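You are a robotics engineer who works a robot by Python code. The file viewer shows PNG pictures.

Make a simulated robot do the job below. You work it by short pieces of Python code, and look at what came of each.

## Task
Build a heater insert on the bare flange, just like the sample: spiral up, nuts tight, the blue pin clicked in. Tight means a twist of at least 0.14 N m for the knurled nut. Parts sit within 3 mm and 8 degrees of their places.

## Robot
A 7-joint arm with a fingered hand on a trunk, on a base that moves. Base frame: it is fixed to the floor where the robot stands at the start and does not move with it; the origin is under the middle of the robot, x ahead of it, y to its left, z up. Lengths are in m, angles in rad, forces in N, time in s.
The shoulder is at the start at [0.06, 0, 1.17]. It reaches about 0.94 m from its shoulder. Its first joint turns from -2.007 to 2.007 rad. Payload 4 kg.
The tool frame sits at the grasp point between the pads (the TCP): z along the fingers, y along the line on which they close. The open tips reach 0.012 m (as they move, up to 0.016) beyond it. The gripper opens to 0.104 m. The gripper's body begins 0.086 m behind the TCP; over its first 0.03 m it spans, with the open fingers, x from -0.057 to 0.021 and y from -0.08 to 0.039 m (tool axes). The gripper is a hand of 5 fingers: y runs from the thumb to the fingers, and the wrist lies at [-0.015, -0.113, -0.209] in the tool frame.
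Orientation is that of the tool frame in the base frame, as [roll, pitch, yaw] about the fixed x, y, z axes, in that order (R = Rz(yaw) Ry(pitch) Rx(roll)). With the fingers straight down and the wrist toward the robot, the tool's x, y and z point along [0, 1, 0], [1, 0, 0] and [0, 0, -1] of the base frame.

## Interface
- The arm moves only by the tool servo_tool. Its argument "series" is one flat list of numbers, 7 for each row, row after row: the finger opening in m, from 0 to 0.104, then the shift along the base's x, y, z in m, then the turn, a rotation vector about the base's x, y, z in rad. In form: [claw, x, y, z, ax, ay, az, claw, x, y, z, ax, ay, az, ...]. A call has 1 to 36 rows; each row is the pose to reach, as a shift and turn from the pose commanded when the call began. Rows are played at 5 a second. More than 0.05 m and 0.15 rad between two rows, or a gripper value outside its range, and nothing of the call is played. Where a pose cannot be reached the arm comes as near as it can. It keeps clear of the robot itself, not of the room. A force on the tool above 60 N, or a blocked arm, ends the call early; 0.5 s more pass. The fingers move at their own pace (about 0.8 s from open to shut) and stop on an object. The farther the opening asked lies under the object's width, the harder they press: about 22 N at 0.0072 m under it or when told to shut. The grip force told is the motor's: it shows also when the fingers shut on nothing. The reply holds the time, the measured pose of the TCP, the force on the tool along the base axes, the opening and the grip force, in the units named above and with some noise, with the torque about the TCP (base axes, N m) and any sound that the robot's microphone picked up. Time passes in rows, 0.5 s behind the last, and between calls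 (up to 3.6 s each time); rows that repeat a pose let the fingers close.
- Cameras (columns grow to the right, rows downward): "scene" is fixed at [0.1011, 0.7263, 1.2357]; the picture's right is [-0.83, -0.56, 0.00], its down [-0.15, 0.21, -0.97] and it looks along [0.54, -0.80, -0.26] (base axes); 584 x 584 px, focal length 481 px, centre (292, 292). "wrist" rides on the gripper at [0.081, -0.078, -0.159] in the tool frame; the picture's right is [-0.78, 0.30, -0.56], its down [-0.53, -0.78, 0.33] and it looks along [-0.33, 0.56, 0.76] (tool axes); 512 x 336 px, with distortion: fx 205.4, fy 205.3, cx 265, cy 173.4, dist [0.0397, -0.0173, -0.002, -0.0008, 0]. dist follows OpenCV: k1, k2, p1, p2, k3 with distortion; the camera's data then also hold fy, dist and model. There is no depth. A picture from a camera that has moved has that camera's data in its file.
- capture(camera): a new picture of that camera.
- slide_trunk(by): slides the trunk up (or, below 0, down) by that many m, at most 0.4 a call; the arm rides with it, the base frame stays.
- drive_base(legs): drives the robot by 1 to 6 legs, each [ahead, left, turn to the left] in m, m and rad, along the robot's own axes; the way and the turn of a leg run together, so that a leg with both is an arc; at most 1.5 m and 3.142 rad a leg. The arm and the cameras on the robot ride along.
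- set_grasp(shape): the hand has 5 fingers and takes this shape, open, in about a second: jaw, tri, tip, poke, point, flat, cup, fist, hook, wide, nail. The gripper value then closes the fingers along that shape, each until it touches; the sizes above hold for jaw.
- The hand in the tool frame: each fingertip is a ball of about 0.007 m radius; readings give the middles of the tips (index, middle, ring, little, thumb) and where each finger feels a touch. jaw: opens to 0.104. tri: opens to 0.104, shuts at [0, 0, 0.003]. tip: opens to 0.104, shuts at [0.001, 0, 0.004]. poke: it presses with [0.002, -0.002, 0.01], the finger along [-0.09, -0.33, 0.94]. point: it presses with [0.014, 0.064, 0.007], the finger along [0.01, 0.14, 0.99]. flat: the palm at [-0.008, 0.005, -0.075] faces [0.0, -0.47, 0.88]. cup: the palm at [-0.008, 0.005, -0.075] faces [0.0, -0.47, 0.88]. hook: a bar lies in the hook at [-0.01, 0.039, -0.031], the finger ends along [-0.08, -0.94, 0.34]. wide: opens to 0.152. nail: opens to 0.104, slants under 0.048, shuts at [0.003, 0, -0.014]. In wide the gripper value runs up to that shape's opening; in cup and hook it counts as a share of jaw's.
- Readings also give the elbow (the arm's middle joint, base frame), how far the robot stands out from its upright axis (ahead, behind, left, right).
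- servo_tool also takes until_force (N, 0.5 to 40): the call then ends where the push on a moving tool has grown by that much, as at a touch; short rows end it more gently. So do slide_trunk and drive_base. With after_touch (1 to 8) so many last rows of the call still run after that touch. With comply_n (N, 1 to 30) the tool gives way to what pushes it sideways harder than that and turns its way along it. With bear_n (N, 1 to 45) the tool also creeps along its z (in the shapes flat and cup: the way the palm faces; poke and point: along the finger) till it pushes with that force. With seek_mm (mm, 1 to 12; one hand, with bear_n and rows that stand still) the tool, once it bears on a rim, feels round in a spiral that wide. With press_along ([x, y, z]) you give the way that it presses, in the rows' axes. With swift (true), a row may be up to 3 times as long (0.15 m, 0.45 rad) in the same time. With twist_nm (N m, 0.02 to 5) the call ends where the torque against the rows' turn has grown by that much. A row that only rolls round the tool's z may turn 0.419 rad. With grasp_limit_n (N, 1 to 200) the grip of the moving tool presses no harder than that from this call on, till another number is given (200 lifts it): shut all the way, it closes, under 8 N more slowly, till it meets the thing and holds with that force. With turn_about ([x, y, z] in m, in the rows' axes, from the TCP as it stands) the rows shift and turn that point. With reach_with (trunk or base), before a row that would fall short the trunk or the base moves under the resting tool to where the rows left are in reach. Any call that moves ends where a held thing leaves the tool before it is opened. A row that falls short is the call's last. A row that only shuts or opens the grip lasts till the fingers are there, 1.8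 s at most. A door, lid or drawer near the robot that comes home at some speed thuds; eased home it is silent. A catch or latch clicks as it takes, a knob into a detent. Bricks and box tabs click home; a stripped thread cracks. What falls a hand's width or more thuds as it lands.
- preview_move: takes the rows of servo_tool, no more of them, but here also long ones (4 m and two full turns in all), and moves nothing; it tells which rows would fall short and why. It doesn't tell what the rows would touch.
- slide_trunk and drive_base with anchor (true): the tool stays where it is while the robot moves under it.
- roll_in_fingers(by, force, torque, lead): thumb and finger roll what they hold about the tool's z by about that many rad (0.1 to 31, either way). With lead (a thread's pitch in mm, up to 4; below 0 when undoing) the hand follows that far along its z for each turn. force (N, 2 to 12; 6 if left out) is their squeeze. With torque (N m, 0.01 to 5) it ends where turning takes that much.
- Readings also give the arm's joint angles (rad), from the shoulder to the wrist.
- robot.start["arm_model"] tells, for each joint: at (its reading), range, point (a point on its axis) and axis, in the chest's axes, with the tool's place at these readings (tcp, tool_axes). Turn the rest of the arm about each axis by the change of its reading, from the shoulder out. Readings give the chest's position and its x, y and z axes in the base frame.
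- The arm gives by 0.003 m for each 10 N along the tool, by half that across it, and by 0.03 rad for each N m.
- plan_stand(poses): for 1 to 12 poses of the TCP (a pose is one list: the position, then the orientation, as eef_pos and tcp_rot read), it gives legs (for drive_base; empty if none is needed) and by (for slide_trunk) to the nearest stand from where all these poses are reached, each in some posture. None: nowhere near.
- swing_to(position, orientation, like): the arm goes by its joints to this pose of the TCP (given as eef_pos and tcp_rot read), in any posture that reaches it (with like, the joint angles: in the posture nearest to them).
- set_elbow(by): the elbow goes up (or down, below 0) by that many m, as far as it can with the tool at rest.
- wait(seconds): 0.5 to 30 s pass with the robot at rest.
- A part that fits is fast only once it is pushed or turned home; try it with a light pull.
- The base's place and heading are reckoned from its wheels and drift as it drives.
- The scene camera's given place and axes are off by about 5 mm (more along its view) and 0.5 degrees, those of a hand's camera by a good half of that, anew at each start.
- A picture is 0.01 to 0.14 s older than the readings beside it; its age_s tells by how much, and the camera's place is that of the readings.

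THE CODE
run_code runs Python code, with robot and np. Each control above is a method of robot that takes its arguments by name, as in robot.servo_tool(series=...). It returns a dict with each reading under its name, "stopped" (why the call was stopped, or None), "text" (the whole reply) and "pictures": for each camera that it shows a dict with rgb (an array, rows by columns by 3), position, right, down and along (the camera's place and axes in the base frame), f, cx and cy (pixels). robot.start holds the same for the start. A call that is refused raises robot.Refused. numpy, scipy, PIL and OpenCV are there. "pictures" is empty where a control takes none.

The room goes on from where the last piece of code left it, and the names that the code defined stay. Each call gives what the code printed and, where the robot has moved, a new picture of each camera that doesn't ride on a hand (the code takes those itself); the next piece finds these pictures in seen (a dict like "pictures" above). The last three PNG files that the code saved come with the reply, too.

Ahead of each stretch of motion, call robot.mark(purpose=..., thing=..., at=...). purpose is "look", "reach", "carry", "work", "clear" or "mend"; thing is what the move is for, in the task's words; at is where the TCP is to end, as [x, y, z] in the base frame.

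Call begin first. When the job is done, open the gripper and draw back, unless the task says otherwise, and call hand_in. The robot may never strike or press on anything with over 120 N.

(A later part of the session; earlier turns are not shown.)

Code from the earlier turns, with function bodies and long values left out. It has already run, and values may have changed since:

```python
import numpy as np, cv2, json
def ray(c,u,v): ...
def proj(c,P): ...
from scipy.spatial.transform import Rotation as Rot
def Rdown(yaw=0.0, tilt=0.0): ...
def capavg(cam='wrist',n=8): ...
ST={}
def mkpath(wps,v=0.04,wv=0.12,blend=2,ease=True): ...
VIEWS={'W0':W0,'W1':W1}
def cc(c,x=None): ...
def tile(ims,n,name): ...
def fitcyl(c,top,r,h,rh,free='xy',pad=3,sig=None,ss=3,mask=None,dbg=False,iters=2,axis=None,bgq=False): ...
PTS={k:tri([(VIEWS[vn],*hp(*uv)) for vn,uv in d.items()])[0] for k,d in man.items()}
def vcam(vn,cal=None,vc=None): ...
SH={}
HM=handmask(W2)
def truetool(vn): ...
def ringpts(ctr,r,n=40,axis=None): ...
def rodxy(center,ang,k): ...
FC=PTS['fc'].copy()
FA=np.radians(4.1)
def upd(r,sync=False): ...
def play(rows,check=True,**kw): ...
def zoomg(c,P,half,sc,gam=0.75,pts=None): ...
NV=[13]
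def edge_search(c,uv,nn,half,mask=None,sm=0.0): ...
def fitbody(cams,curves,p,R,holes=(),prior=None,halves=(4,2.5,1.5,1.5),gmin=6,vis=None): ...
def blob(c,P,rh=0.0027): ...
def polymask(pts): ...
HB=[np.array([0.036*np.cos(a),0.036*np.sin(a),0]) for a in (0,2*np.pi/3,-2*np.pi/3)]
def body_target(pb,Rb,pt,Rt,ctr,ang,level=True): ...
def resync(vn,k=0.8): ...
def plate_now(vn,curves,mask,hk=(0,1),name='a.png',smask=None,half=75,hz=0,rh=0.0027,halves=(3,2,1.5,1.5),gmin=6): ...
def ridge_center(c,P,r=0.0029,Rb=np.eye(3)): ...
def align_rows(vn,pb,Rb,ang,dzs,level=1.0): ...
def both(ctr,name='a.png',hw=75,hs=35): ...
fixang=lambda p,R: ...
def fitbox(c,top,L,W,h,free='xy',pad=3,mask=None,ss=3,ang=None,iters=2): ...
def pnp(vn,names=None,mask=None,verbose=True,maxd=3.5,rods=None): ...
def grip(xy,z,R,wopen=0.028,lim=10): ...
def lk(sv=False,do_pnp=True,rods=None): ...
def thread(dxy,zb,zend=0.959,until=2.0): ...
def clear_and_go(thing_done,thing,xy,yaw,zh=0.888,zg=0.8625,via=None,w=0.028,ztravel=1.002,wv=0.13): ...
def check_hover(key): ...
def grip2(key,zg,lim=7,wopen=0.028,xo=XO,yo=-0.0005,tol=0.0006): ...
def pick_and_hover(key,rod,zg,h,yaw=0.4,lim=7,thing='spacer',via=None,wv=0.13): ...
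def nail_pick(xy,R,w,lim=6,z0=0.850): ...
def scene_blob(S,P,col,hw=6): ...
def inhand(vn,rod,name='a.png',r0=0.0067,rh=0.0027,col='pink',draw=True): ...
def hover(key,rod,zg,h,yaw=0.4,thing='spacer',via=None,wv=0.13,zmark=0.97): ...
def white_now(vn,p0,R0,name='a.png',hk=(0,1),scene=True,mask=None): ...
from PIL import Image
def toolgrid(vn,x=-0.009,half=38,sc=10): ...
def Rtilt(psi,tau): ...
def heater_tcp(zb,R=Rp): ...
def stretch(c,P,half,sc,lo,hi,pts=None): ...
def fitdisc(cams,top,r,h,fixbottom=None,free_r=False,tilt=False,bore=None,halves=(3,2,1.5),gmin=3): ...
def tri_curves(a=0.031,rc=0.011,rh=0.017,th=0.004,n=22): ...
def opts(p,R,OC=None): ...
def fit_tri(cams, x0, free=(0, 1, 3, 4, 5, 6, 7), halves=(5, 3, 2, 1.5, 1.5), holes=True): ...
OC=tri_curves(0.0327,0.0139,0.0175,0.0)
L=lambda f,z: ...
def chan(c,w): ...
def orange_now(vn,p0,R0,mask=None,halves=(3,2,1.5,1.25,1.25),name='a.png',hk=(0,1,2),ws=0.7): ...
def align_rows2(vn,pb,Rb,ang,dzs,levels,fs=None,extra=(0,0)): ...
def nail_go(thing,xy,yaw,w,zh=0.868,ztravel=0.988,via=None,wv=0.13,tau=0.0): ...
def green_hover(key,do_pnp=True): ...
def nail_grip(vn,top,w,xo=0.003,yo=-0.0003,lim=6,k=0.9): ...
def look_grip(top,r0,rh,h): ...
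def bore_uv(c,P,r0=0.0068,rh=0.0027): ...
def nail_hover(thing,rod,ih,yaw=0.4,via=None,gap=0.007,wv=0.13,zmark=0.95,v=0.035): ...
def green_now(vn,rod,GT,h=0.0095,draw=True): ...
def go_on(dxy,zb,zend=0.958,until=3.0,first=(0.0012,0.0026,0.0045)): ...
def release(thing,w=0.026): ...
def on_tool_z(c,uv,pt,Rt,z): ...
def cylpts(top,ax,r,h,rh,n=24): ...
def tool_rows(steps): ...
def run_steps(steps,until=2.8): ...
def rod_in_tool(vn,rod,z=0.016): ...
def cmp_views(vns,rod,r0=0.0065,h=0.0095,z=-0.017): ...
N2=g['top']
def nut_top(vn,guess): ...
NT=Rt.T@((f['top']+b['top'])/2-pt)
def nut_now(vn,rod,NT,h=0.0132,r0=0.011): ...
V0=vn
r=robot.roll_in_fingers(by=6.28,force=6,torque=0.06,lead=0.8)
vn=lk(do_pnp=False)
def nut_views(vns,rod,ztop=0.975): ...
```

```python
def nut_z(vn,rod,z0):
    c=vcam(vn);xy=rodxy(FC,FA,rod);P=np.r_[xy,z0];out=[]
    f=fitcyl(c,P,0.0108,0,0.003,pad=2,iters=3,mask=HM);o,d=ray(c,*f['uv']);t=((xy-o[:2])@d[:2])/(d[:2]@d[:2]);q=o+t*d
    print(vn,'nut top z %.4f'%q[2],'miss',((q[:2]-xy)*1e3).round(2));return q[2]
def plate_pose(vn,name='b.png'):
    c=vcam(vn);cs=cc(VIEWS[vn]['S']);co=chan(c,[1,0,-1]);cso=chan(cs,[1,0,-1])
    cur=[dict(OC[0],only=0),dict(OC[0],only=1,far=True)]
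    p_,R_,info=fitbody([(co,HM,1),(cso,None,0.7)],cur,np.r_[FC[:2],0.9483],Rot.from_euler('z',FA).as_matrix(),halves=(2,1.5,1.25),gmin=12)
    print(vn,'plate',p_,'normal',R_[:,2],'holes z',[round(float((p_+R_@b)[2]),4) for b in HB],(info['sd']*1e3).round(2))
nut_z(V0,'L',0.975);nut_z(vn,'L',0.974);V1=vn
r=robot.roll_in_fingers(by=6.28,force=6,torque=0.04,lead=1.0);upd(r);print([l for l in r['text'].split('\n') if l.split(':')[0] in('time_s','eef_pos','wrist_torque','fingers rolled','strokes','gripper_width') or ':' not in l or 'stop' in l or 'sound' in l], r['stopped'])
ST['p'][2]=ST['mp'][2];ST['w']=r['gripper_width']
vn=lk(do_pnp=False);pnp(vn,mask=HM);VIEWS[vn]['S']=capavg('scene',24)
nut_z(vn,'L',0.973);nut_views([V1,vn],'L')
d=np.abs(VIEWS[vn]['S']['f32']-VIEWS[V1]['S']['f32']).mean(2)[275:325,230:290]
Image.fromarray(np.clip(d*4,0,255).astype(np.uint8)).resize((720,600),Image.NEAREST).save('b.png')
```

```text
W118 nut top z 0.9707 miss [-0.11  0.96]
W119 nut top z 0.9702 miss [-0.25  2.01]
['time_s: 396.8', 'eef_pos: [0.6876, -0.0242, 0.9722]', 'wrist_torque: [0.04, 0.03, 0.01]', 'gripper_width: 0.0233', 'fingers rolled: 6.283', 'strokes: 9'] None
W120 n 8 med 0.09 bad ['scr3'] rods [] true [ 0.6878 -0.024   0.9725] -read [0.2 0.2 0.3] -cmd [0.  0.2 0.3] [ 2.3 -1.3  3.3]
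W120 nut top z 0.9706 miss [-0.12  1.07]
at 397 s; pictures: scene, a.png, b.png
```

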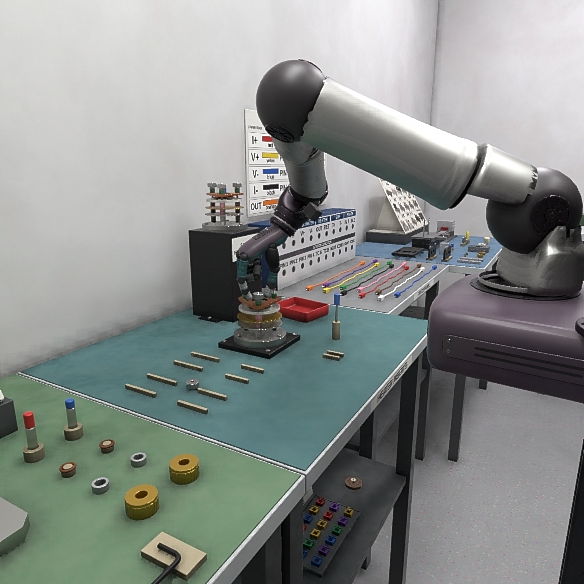

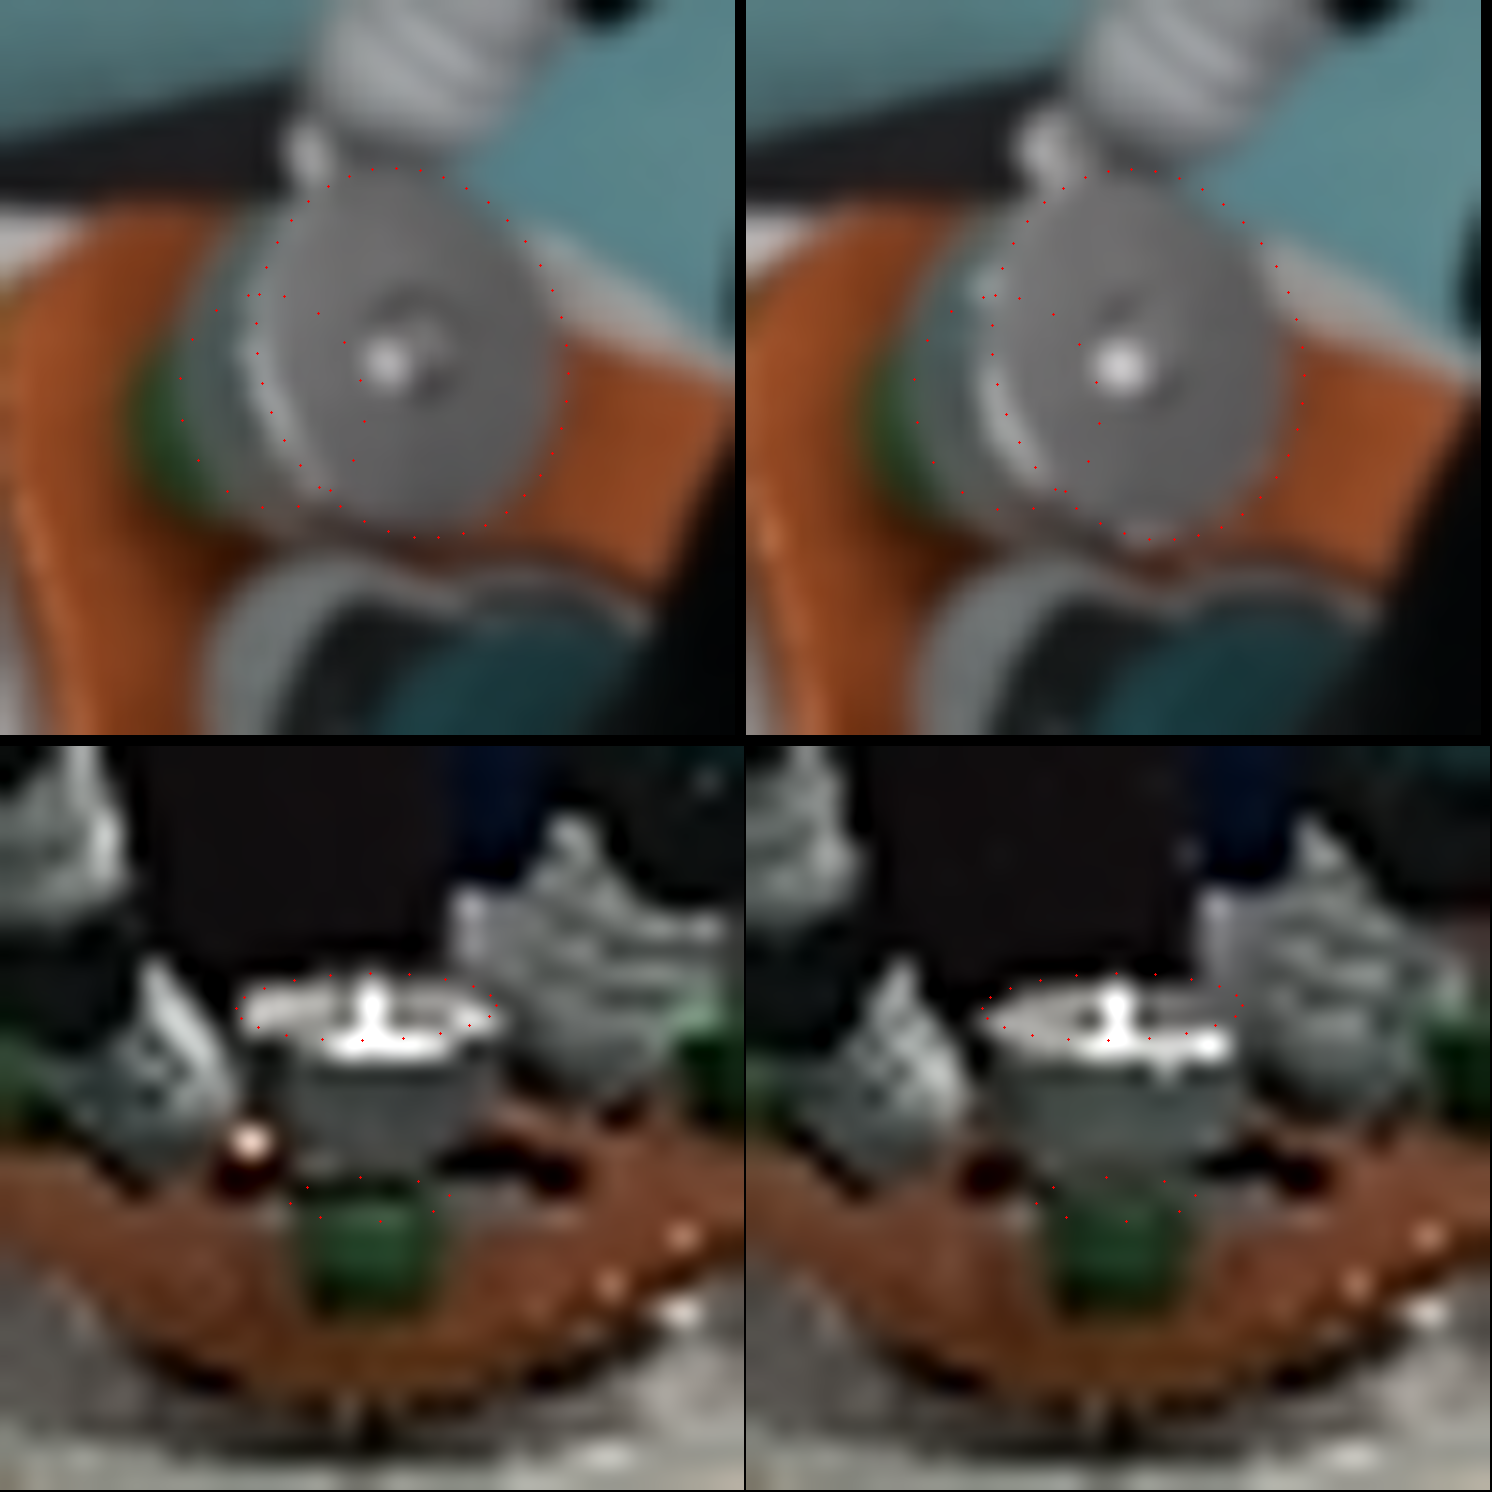

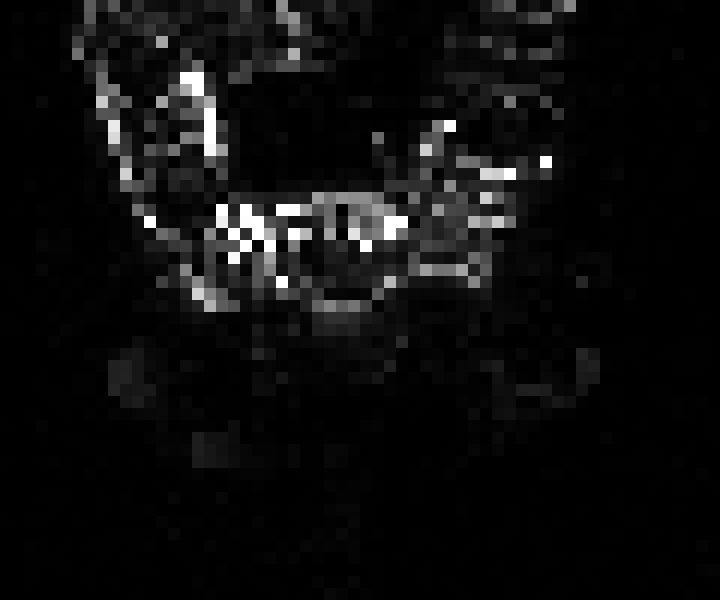

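```python
def nut_z(vn,rod,z0,r0=0.0108):
    c=vcam(vn);co=chan(c,[1,0,-1]);xy=rodxy(FC,FA,rod);a=np.linspace(0,2*np.pi,72,endpoint=False);N=np.c_[np.cos(a),np.sin(a),0*a];v=c['position']-np.r_[xy,z0];v[2]=0;v/=np.linalg.norm(v);N=N[N@v<-0.5];z=z0
    for it in range(3):
        P=np.r_[xy,z]+r0*N;uv=proj(c,P);tt=proj(c,P+1e-4*np.cross([0,0,1.],N))-uv;tt/=np.linalg.norm(tt,axis=1)[:,None];nn=np.c_[-tt[:,1],tt[:,0]]
        off,st,ok=edge_search(co,uv,nn,2.5,HM);ok&=st>6;g=((proj(c,P+[0,0,0.001])-uv)*nn).sum(1);z+=0.001*np.median((off/g)[ok])
    print(vn,'nut top z %.4f'%z,ok.sum(),'sd %.2f'%np.std((off/g)[ok]));return z
for v_ in (V0,V1,vn): nut_z(v_,'L',0.974)
def roll(by,torque,rod,lead=0.8,force=6,z0=0.972):
    global vn
    V1=vn
    r=robot.roll_in_fingers(by=by,force=force,torque=torque,lead=lead);upd(r);print([l for l in r['text'].split('\n') if l.split(':')[0] not in('tcp_rot','shape','fingertips','joint angles','elbow','trunk travel left (down, up)','robot x, y, heading','stands out','chest position','chest axes')], r['stopped'])
    ST['p'][2]=ST['mp'][2];ST['w']=r['gripper_width']
    vn=lk(do_pnp=False);pnp(vn,mask=HM);VIEWS[vn]['S']=capavg('scene',24)
    nut_z(vn,rod,z0);nut_views([V1,vn],rod)
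    d=np.abs(VIEWS[vn]['S']['f32']-VIEWS[V1]['S']['f32']).mean(2)[275:325,230:290]
    Image.fromarray(np.clip(d*4,0,255).astype(np.uint8)).resize((720,600),Image.NEAREST).save('b.png');return r
r=roll(6.28,0.035,'L')
```

```text
W118 nut top z 0.9758 8 sd 0.32
W119 nut top z 0.9744 13 sd 0.58
W120 nut top z 0.9737 13 sd 0.35
['time_s: 419.7', 'eef_pos: [0.6878, -0.0236, 0.9712]', 'wrist_force: [0.6, 0.6, -0.6]', 'mean force: [-1.02, -1.58, 0.07]', 'wrist_torque: [0.02, 0.02, 0.02]', 'gripper_width: 0.0169', 'grasp_force: 0.0', 'fingers rolled: 6.37', 'strokes: 10', 'stopped: the twist at the wrist rose to the torque asked for'] the twist at the wrist rose to the torque asked for
W121 n 7 med 0.05 bad [] rods [] true [ 0.688  -0.024   0.9716] -read [ 0.2 -0.4  0.4] -cmd [0.2 0.2 0.4] [ 3.4 -0.7  3.1]
W121 nut top z 0.9727 13 sd 0.27
at 420 s; pictures: scene, a.png, b.png
```

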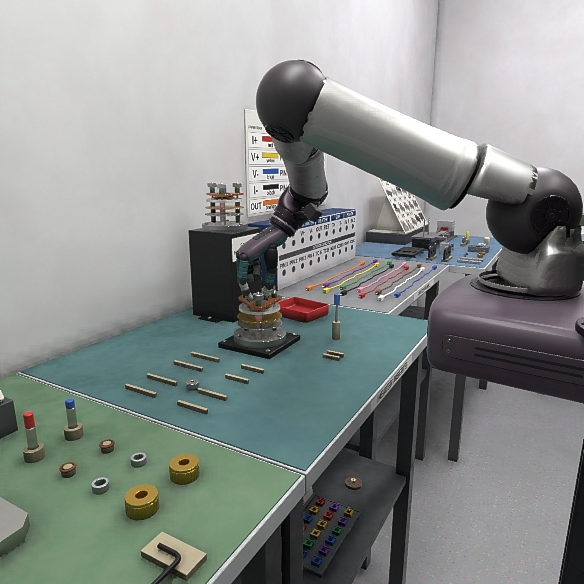

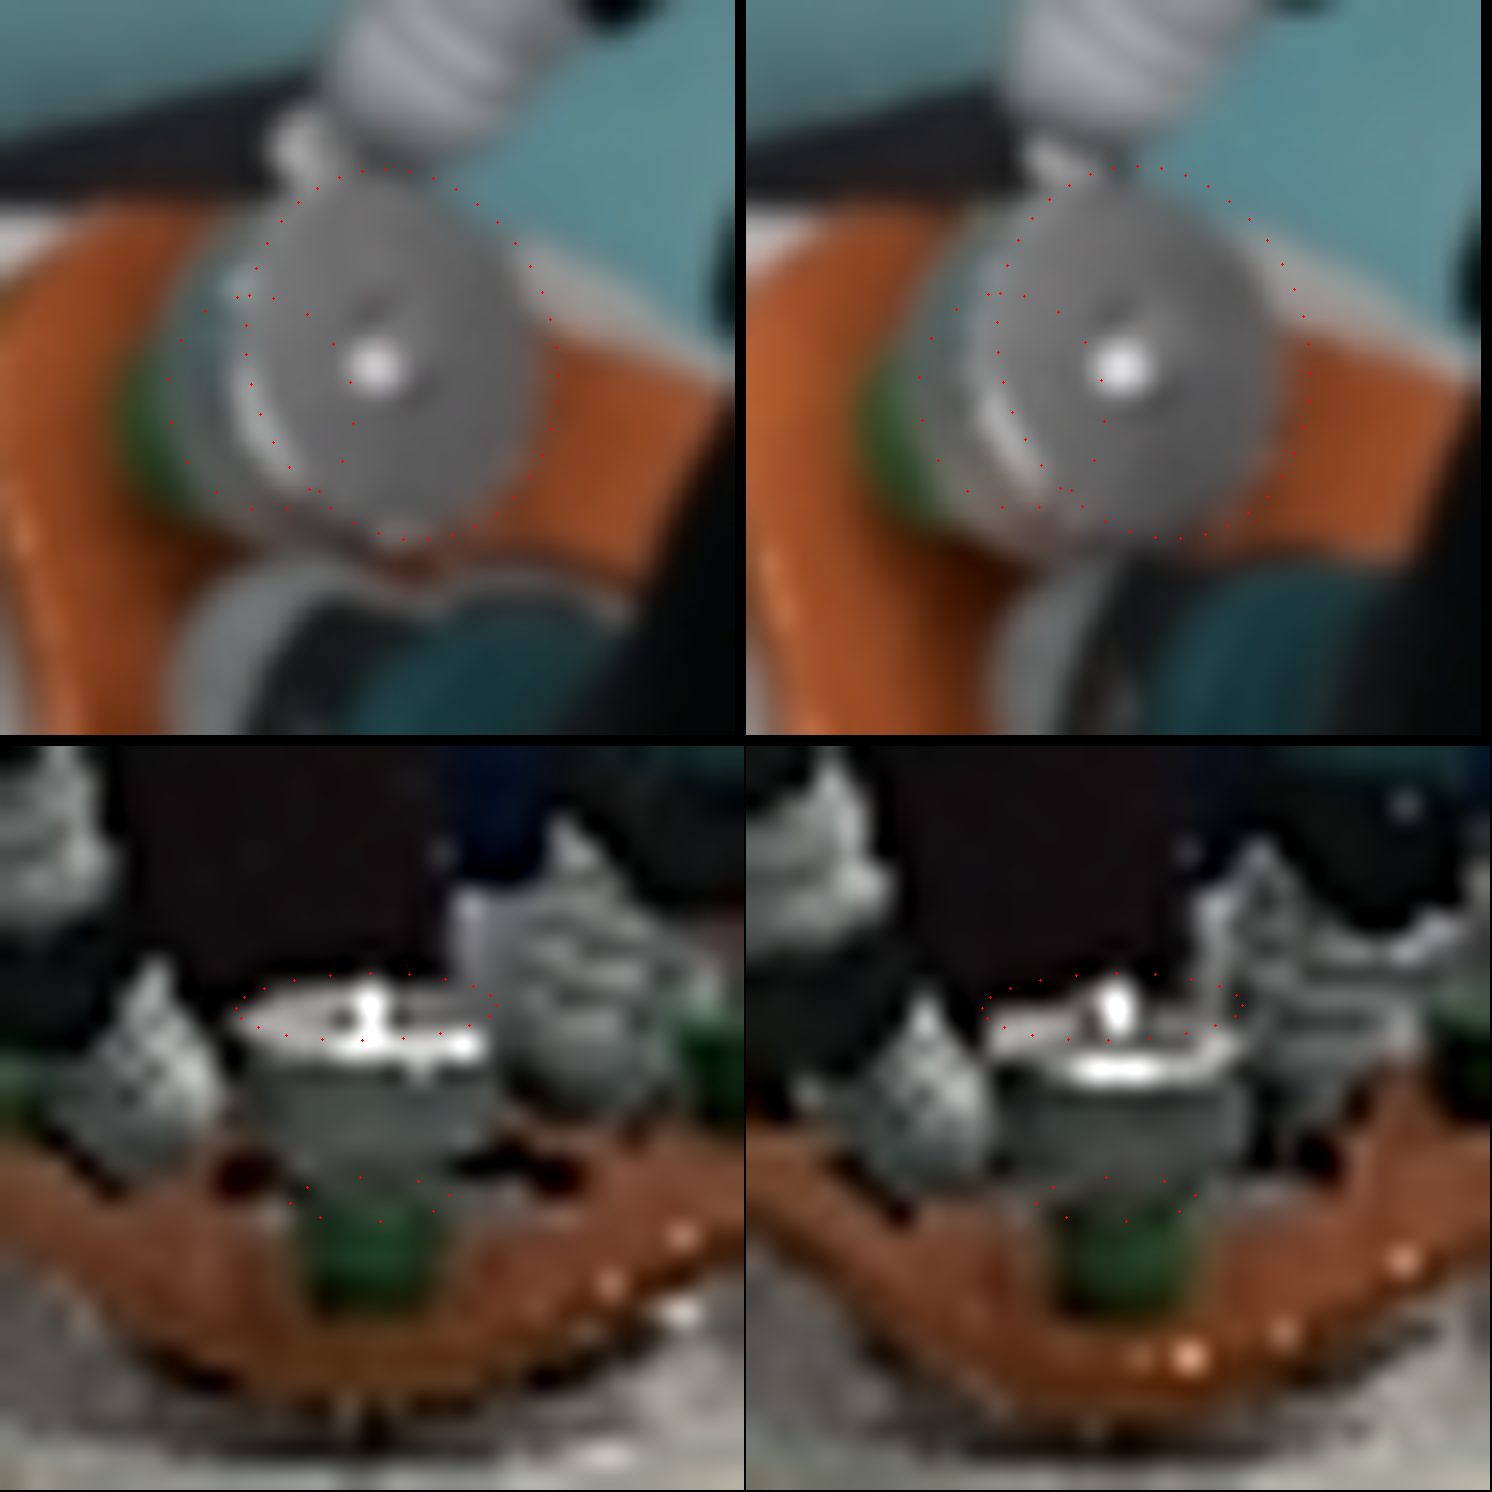

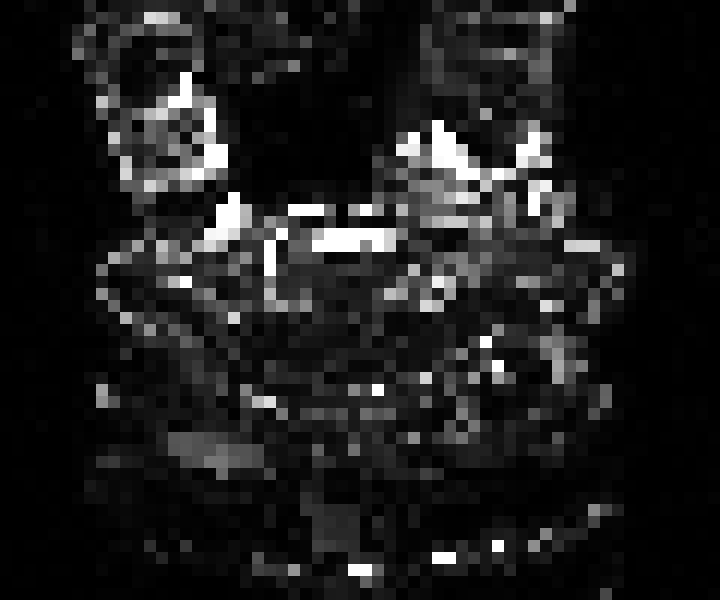

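```python
P=np.r_[FC[:2],0.945];Rg=Rot.from_euler('z',FA).as_matrix();pts=opts(np.r_[FC[:2],0.9485],Rg)
tile([zoomg(cc(VIEWS[v_]['S']),P,28,13,pts=pts) for v_ in ('W120',vn)]+[zoomg(vcam(v_),P,66,5,pts=pts) for v_ in ('W120',vn)],2,'a.png')
for v_ in ('W119','W120',vn): plate_pose(v_)
print(ST['r']['fingertips'])
```

```text
W119 plate [ 0.7075 -0.0547  0.9488] normal [-0.0085  0.0134  0.9999] holes z [0.9491, 0.9482, 0.9491] [ 0.31  0.12  0.44 13.85 11.2   9.55]
W120 plate [ 0.7074 -0.0548  0.9489] normal [-0.0034  0.0064  1.    ] holes z [0.949, 0.9486, 0.949] [ 0.34  0.13  0.48 14.04 10.65 11.96]
W121 plate [ 0.7065 -0.0543  0.9478] normal [ 0.0346 -0.0367  0.9987] holes z [0.9467, 0.9496, 0.9471] [ 0.54  0.17  0.72 17.86 15.38 13.67]
[[0.0081, 0.017, 0.0044], [-0.0086, -0.0029, -0.05], [-0.0252, -0.005, -0.0584], [-0.0359, -0.0069, -0.065], [-0.0079, -0.0175, 0.0036]]
at 420 s; pictures: a.png
```

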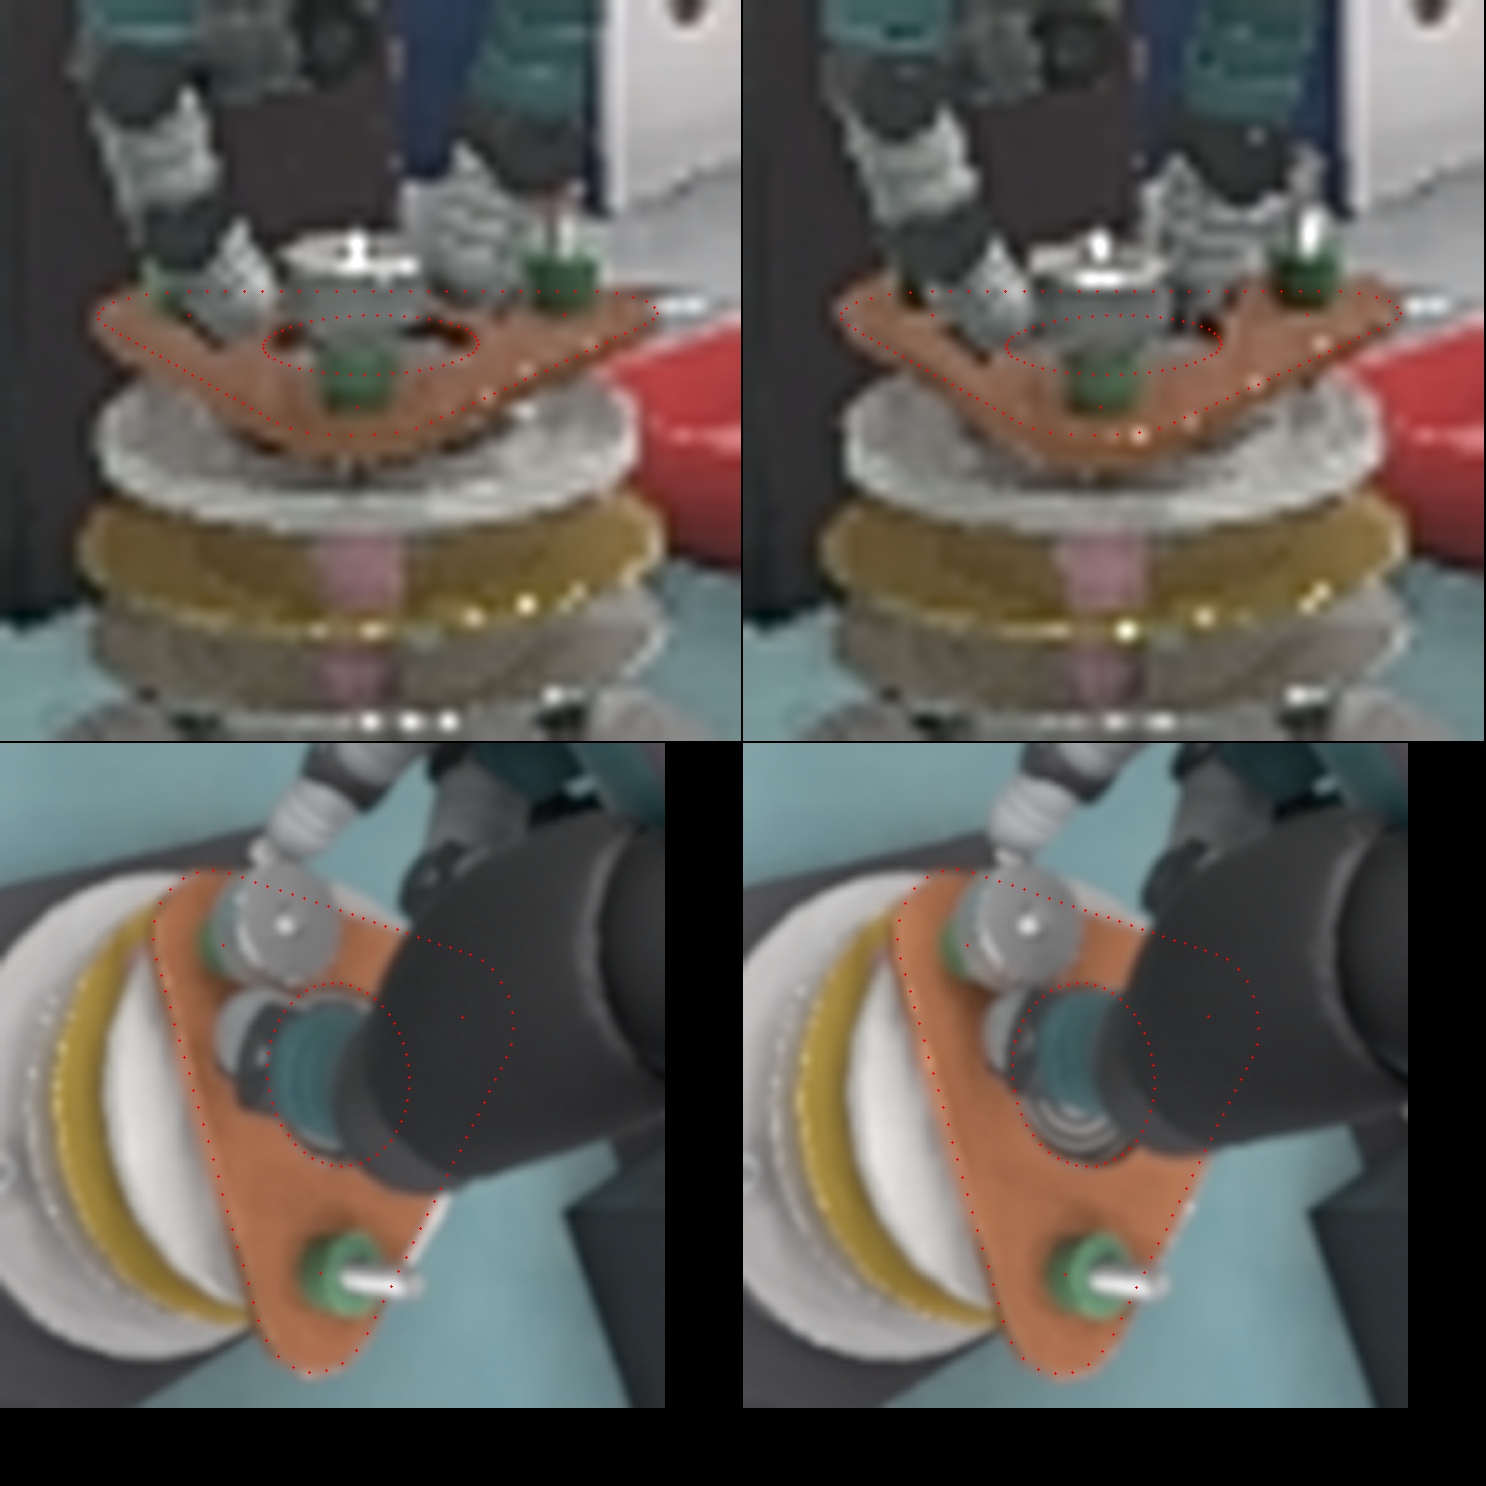

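```python
def leave_nut(w=0.036):
    p=ST['p'].copy();R=ST['R']
    robot.mark(purpose='clear',thing='knurled nut',at=[float(p[0]),float(p[1]),1.0])
    return play([(p+[0,0,0.001],R,w),(p+[0,0,0.005],R,w)])
resync(vn);leave_nut()
p=ST['p'].copy();Rn=Rdown(0.9);t=np.r_[N2[:2]-(Rn@[0.0005,-0.0005,0])[:2],0.888]
robot.mark(purpose='reach',thing='knurled nut',at=[float(t[0]),float(t[1]),0.863])
rows=mkpath([(np.r_[p[:2],1.006],Rn,0.036,0.022),(np.r_[0.680,0.09,1.0],Rn,0.034),(t+[0,0,0.035],Rn,0.034),(t,Rn,0.034,0.02),(t,Rn,0.034)],0.04,0.13,1.5)
for r_ in rows: print(r_[0].round(4))
r=play(rows);print(r['fingertips'])
def nut_hover(key):
    vn=lk(do_pnp=False);pnp(vn,mask=HM);c=vcam(vn);pt,Rt=truetool(vn)
    f=fitcyl(c,PTS[key],*SH[key],mask=HM,iters=3);b=fitcyl(c,f['top'],0.0028,0,0,pad=3,iters=3);top=(f['top']+b['top'])/2
    print(f['top'],b['top'],PTS[key],'in tool',(Rt.T@(top-pt)*1e3).round(1))
    pts=np.vstack([ringpts(top,0.011),ringpts(top,0.003,10)])
    tile([zoomg(c,top,22,16,pts=pts),zoomg(c,top,88,4)],2,'a.png');return vn,top
vn,top=nut_hover('nut2')
S=capavg('scene',24);cs=cc(S);Rg=Rot.from_euler('z',FA).as_matrix()
tile([zoomg(cs,np.r_[FC[:2],0.945],28,13,pts=opts(np.r_[FC[:2],0.9485],Rg)),zoomg(cc(VIEWS['W112']['S']),np.r_[FC[:2],0.945],28,13,pts=opts(np.r_[FC[:2],0.9485],Rg))],2,'b.png')
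```

```text
t 420.8 p [0.6877, -0.0243, 0.9766] yaw 0.905 z [ 0.0011  0.0063 -1.    ] F [0.2, -0.5, -0.6] T [0.01, 0.02, -0.03] w 0.0321 g 0.1 stop None ["joints allow a turn about the tool's z of: [4.363, -1.396]"]
   read-cmd [-0.2 -0.3  0.1] q [-0.536, 1.15, -1.25, 1.749, 1.778, 1.513, -2.105] chest z 1.1686
[ 0.6879 -0.024   0.984 ]
[ 0.6875 -0.0181  0.9995]
[0.6856 0.0097 1.0042]
[0.6829 0.0487 1.0022]
[0.6803 0.0861 0.9958]
[0.6781 0.1183 0.9765]
[0.6761 0.1484 0.9515]
[0.6744 0.1739 0.9273]
[0.6738 0.1827 0.9062]
[0.6738 0.1827 0.8915]
[0.6738 0.1827 0.888 ]
t 423.4 p [0.6723, 0.1818, 0.8882] yaw 0.905 z [-0.0001  0.0047 -1.    ] F [-0.4, 0.8, -0.3] T [0.04, 0.02, -0.01] w 0.0319 g 0.2 stop None ["joints allow a turn about the tool's z of: [1.047, -1.92]"]
   read-cmd [-1.5 -0.9  0.2] q [-0.979, 1.264, -1.091, 1.815, 2.066, 1.182, -1.932] chest z 1.1675
[[0.0003, 0.0239, 0.0033], [-0.0081, -0.004, -0.0475], [-0.0245, -0.007, -0.0543], [-0.0367, -0.0079, -0.0628], [-0.0001, -0.0252, 0.0031]]
few features 1
[0.6729 0.1827 0.863 ] [0.6732 0.1827 0.863 ] [0.6731 0.1826 0.863 ] in tool [ 0.7  0.1 25. ]
at 423 s; pictures: scene, a.png, b.png
```

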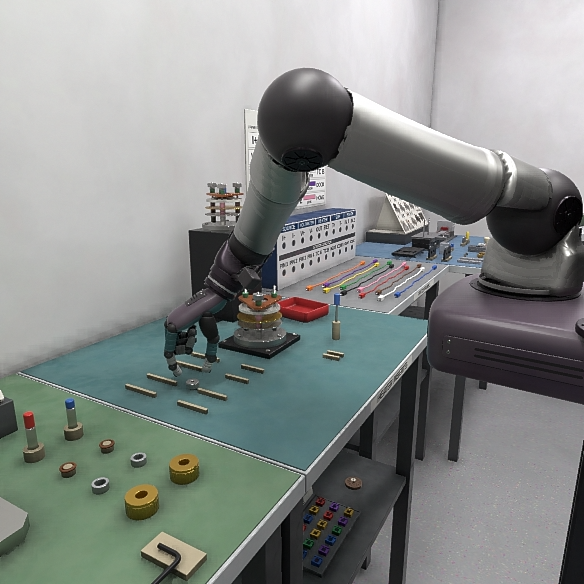

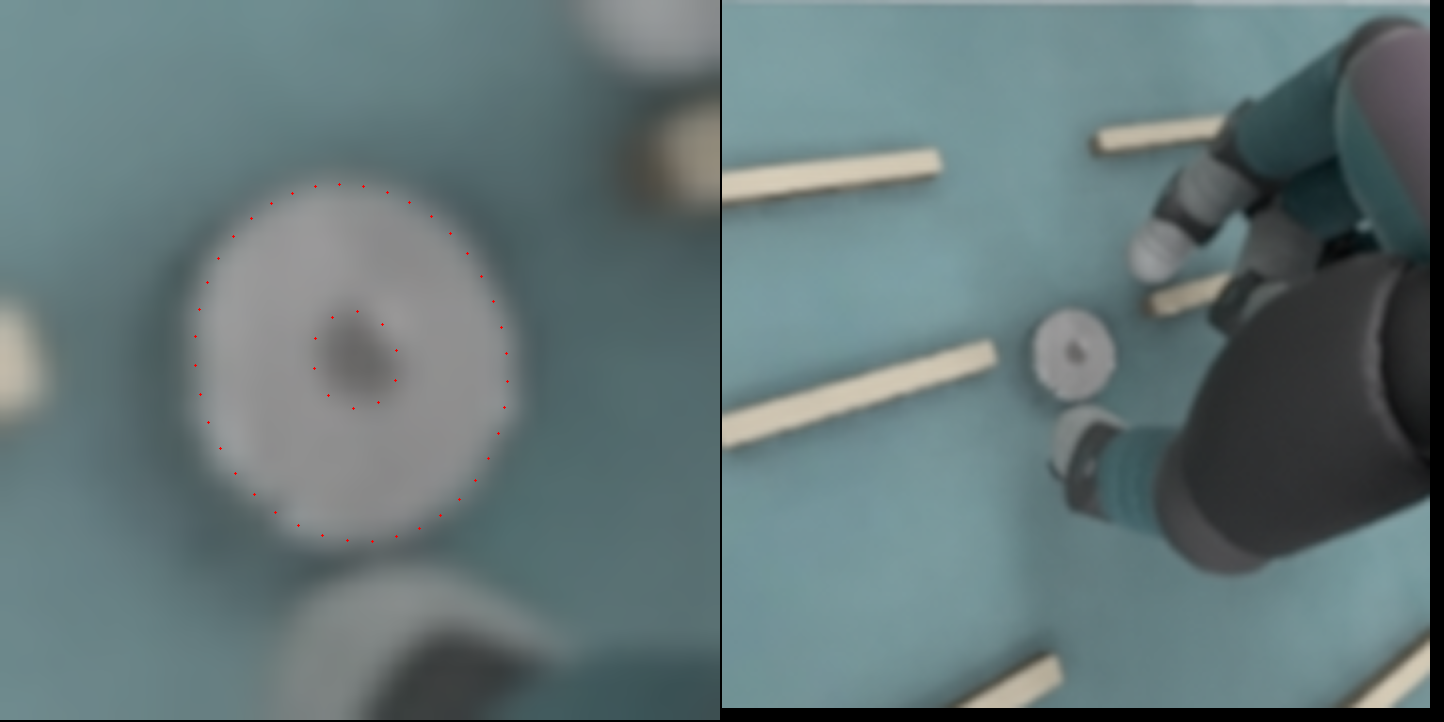

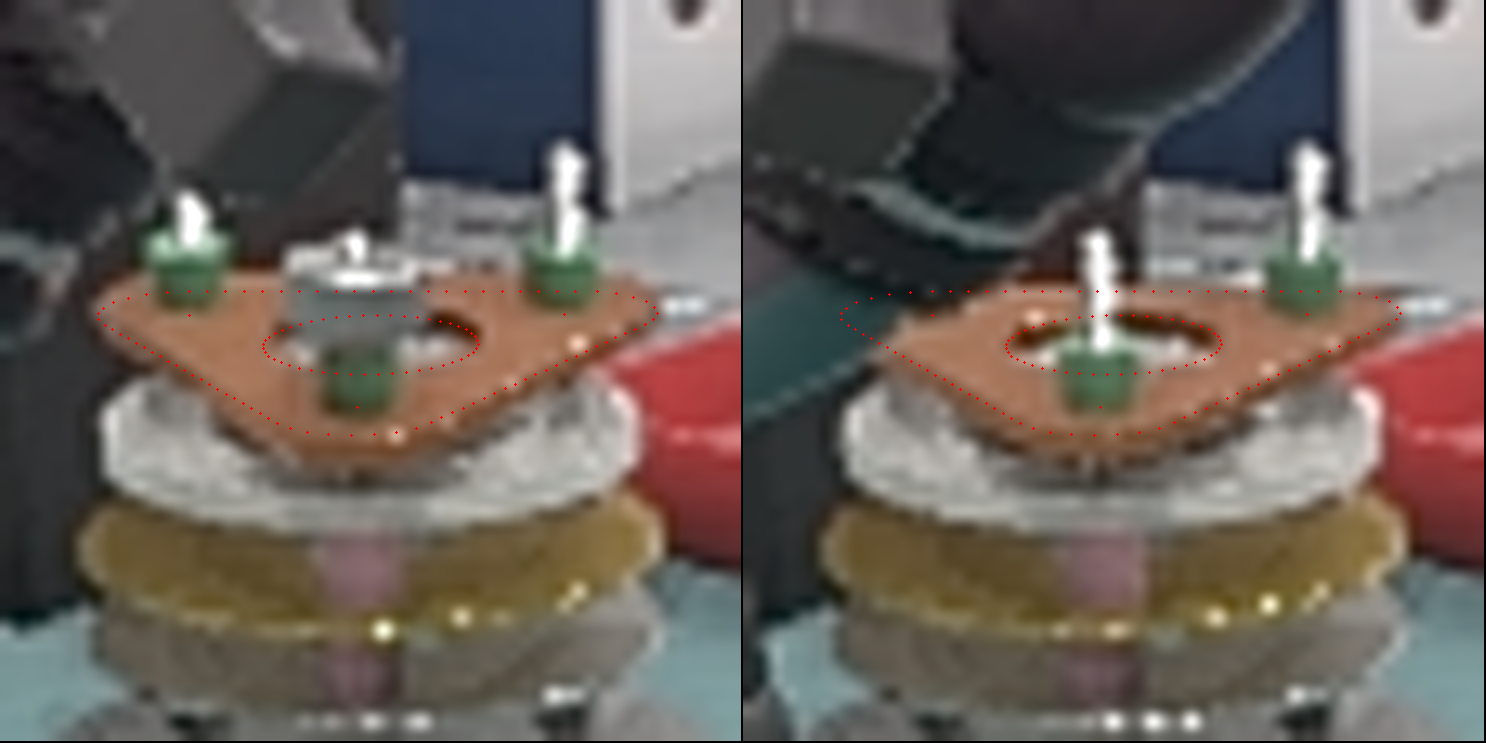

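```python
def nut_pick(vn,top,w=0.034,zg=0.8628,lim=8):
    pt,Rt=truetool(vn);R=ST['R'];e=top[:2]-(pt+Rt@[0.0005,-0.0004,0])[:2];resync(vn,0.6);t=np.r_[ST['p'][:2]+0.9*e,zg]
    r=play(mkpath([(t+[0,0,0.016],R,w,0.02),(t,R,w,0.010)],blend=1));assert r.get('touch') is None
    v1=lk(do_pnp=False);pt,Rt=truetool(v1);f,b=nut_top(v1,top);e=Rt.T@((f['top']+b['top'])/2-pt);print('before shutting',(e*1e3).round(1),f['uv'],b['uv'])
    assert abs(e[0]-0.0005)<0.0018
    r=play([(t,R,0.0)],grasp_limit_n=lim);print(r['fingertips'],r.get('touch'));assert r['gripper_width']>0.014
    vg=lk(do_pnp=False);pt,Rt=truetool(vg);f,b=nut_top(vg,top);NT=Rt.T@((f['top']+b['top'])/2-pt);print('in tool',NT*1e3,f['uv'],b['uv']);return NT
NT=nut_pick(vn,top)
NT=np.array([0.0004,-0.0004,-0.0003])
IH=NT+[0,0,0.0132]
rows=nail_hover('knurled nut','B',IH,yaw=0.9,via=[(np.r_[0.690,0.125,0.96],Rn,0.0),(np.r_[0.715,0.045,1.005],Rn,0.0)],gap=0.004,zmark=0.972)
for r_ in rows: print(r_[0].round(4))
r=play(rows);print(r['fingertips'],r.get('touch'))
vn=lk(do_pnp=False);pnp(vn,mask=HM);VIEWS[vn]['S']=capavg('scene',24)
dxy,zb=nut_now(vn,'B',NT)
```

```text
t 424.5 p [0.6736, 0.1831, 0.8626] yaw 0.905 z [ 0.0011  0.0063 -1.    ] F [-0.5, -0.5, -0.1] T [0.04, 0.04, 0.01] w 0.0319 g 0.1 stop None ["joints allow a turn about the tool's z of: [6.283, -1.92]"]
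   read-cmd [-0.2  0.2 -0.2] q [-0.96, 1.306, -1.044, 1.798, 2.119, 1.164, -1.969] chest z 1.1675
before shutting [ 0.4 -1.  -0.1] [258.7505 212.2358] [259.6497 212.4429]
t 425.5 p [0.6734, 0.1827, 0.8625] yaw 0.905 z [-0.0001  0.0047 -1.    ] F [0.7, -0.3, 0.6] T [0.03, 0.0, 0.02] w 0.015 g 7.7 stop None ['mean force: [0.18, 0.02, 0.21]', 'touch: [[0.0013, 0.0092, 0.0044], -, -, -, [-0.0013, -0.0111, 0.0022]]', "joints allow a turn about the tool's z of: [6.283, -1.92]"]
   read-cmd [-0.4 -0.2 -0.3] q [-0.96, 1.306, -1.044, 1.799, 2.119, 1.164, -1.969] chest z 1.1674
[[0.0002, 0.014, 0.0044], [-0.0088, -0.0029, -0.0483], [-0.0249, -0.0072, -0.0559], [-0.0359, -0.0074, -0.0633], [-0.0003, -0.0176, 0.0033]] [[0.0013, 0.0092, 0.0044], None, None, None, [-0.0013, -0.0111, 0.0022]]
in tool [ 0.5149 -1.1256 -0.2242] [258.3862 212.2871] [259.7495 212.5039]
[0.6738 0.1829 0.8653]
[0.6738 0.1829 0.8727]
[0.6743 0.181  0.8871]
[0.6778 0.1685 0.9092]
[0.6837 0.1476 0.9337]
[0.6901 0.1252 0.9566]
[0.6981 0.0991 0.9745]
[0.7068 0.0714 0.9902]
[0.7156 0.0426 1.0017]
[0.7248 0.0117 1.0042]
[ 0.7341 -0.0197  1.0034]
[ 0.7408 -0.0421  0.9999]
[ 0.7432 -0.0502  0.9952]
[ 0.7436 -0.0516  0.9939]
t 428.6 p [0.744, -0.0519, 0.9941] yaw 0.905 z [-0.0001  0.0047 -1.    ] F [0.3, -0.2, 0.0] T [-0.01, -0.01, -0.01] w 0.0146 g 8.1 stop None ['touch: [[0.001, 0.0103, 0.0046], -, -, -, [0.0008, -0.0097, 0.0032]]', "joints allow a turn about the tool's z of: [4.189, -1.745]"]
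   read-cmd [ 0.4 -0.3  0.2] q [-0.401, 1.187, -1.246, 1.501, 1.766, 1.536, -1.979] chest z 1.1677
[[0.0002, 0.014, 0.0044], [-0.0077, -0.002, -0.0592], [-0.0257, -0.0046, -0.0653], [-0.0373, -0.0062, -0.0692], [0.0012, -0.0158, 0.003]] [[0.001, 0.0103, 0.0046], None, None, None, [0.0008, -0.0097, 0.0032]]
W125 n 8 med 0.05 bad ['scr3'] rods [] true [ 0.7438 -0.0518  0.9946] -read [-0.2  0.1  0.5] -cmd [ 0.2 -0.2  0.7] [3.4 0.1 2.9]
W125 in hand [ 0.46  0.1  -0.3 ] [ 0.56  0.08 -0.3 ] [259.58 211.21] [259.49 211.17] to rod [-0.42 -0.26] underside 0.9817
rod in tool [ 0.67 -0.39  5.  ]
at 429 s; pictures: scene, a.png
```

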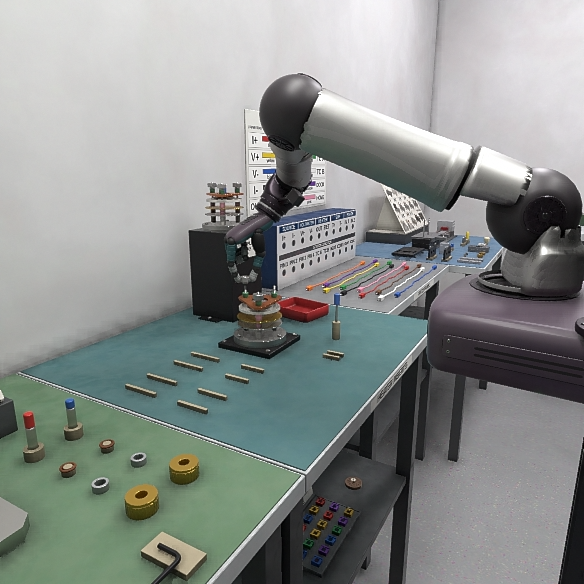

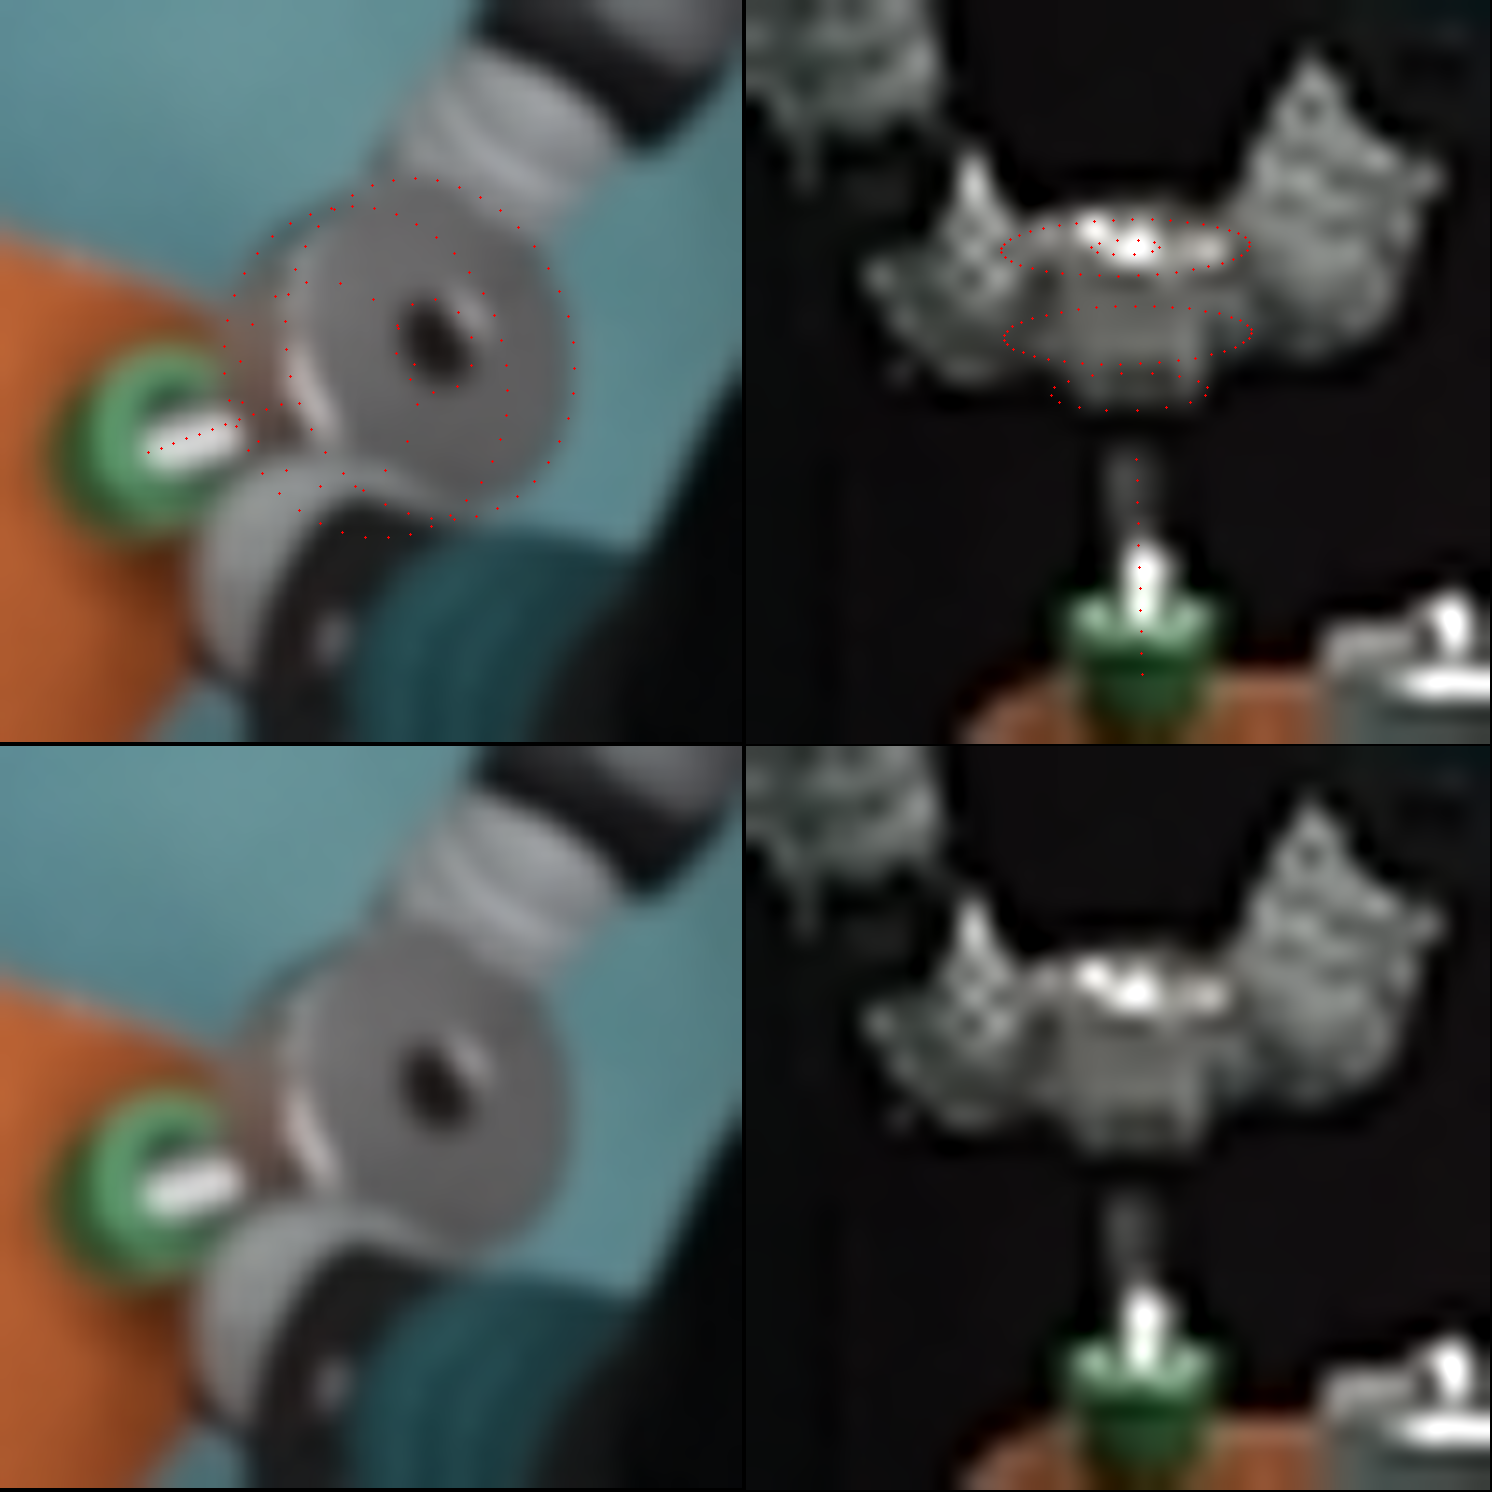

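```python
resync(vn,0.5)
zs=[-2,-4,-5.3,-6.5,-7.8,-9.3,-12,-15,-17.5,-19,-20.3,-21.6,-23]
ok=run_steps([(0,0,z) for z in zs],until=2.8)
vn='W%d'%NV[0];pnp(vn,mask=HM);VIEWS[vn]['S']=capavg('scene',24)
rod_in_tool(vn,'B',-0.004);nut_views([vn],'B')
```

```text
t 431.9 p [0.7443, -0.0519, 0.9738] yaw 0.905 z [-0.0001  0.0047 -1.    ] F [-0.1, 0.6, 0.4] T [0.03, 0.01, 0.01] w 0.015 g 7.6 stop stopped in row 13: the force on the tool changed by as much as was asked; the commanded pose now lies on the row's line, as far along as the tool got ['touch: [[0.0007, 0.0104, 0.004], -, -, -, [0.0005, -0.0109, 0.0026]]', "joints allow a turn about the tool's z of: [4.189, -1.745]", "stopped in row 13: the force on the tool changed by as much as was asked; the commanded pose now lies on the row's line, as far along as the tool got"]
   read-cmd [0. 0. 0.] q [-0.394, 1.211, -1.211, 1.508, 1.784, 1.508, -2.005] chest z 1.1677
STOPPED after 20.5 mm
[[0.0002, 0.014, 0.0044], [-0.0077, -0.002, -0.0592], [-0.0257, -0.0046, -0.0653], [-0.0373, -0.0062, -0.0692], [0.0009, -0.016, 0.0025]]
W126 n 7 med 0.11 bad [] rods [] true [ 0.7438 -0.0517  0.9738] -read [-0.5  0.2  0. ] -cmd [ 0.1 -0.   0. ] [ 2.8 -0.7  2.3]
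rod in tool [ 0.63 -0.46  4.  ]
at 432 s; pictures: scene, a.png
```

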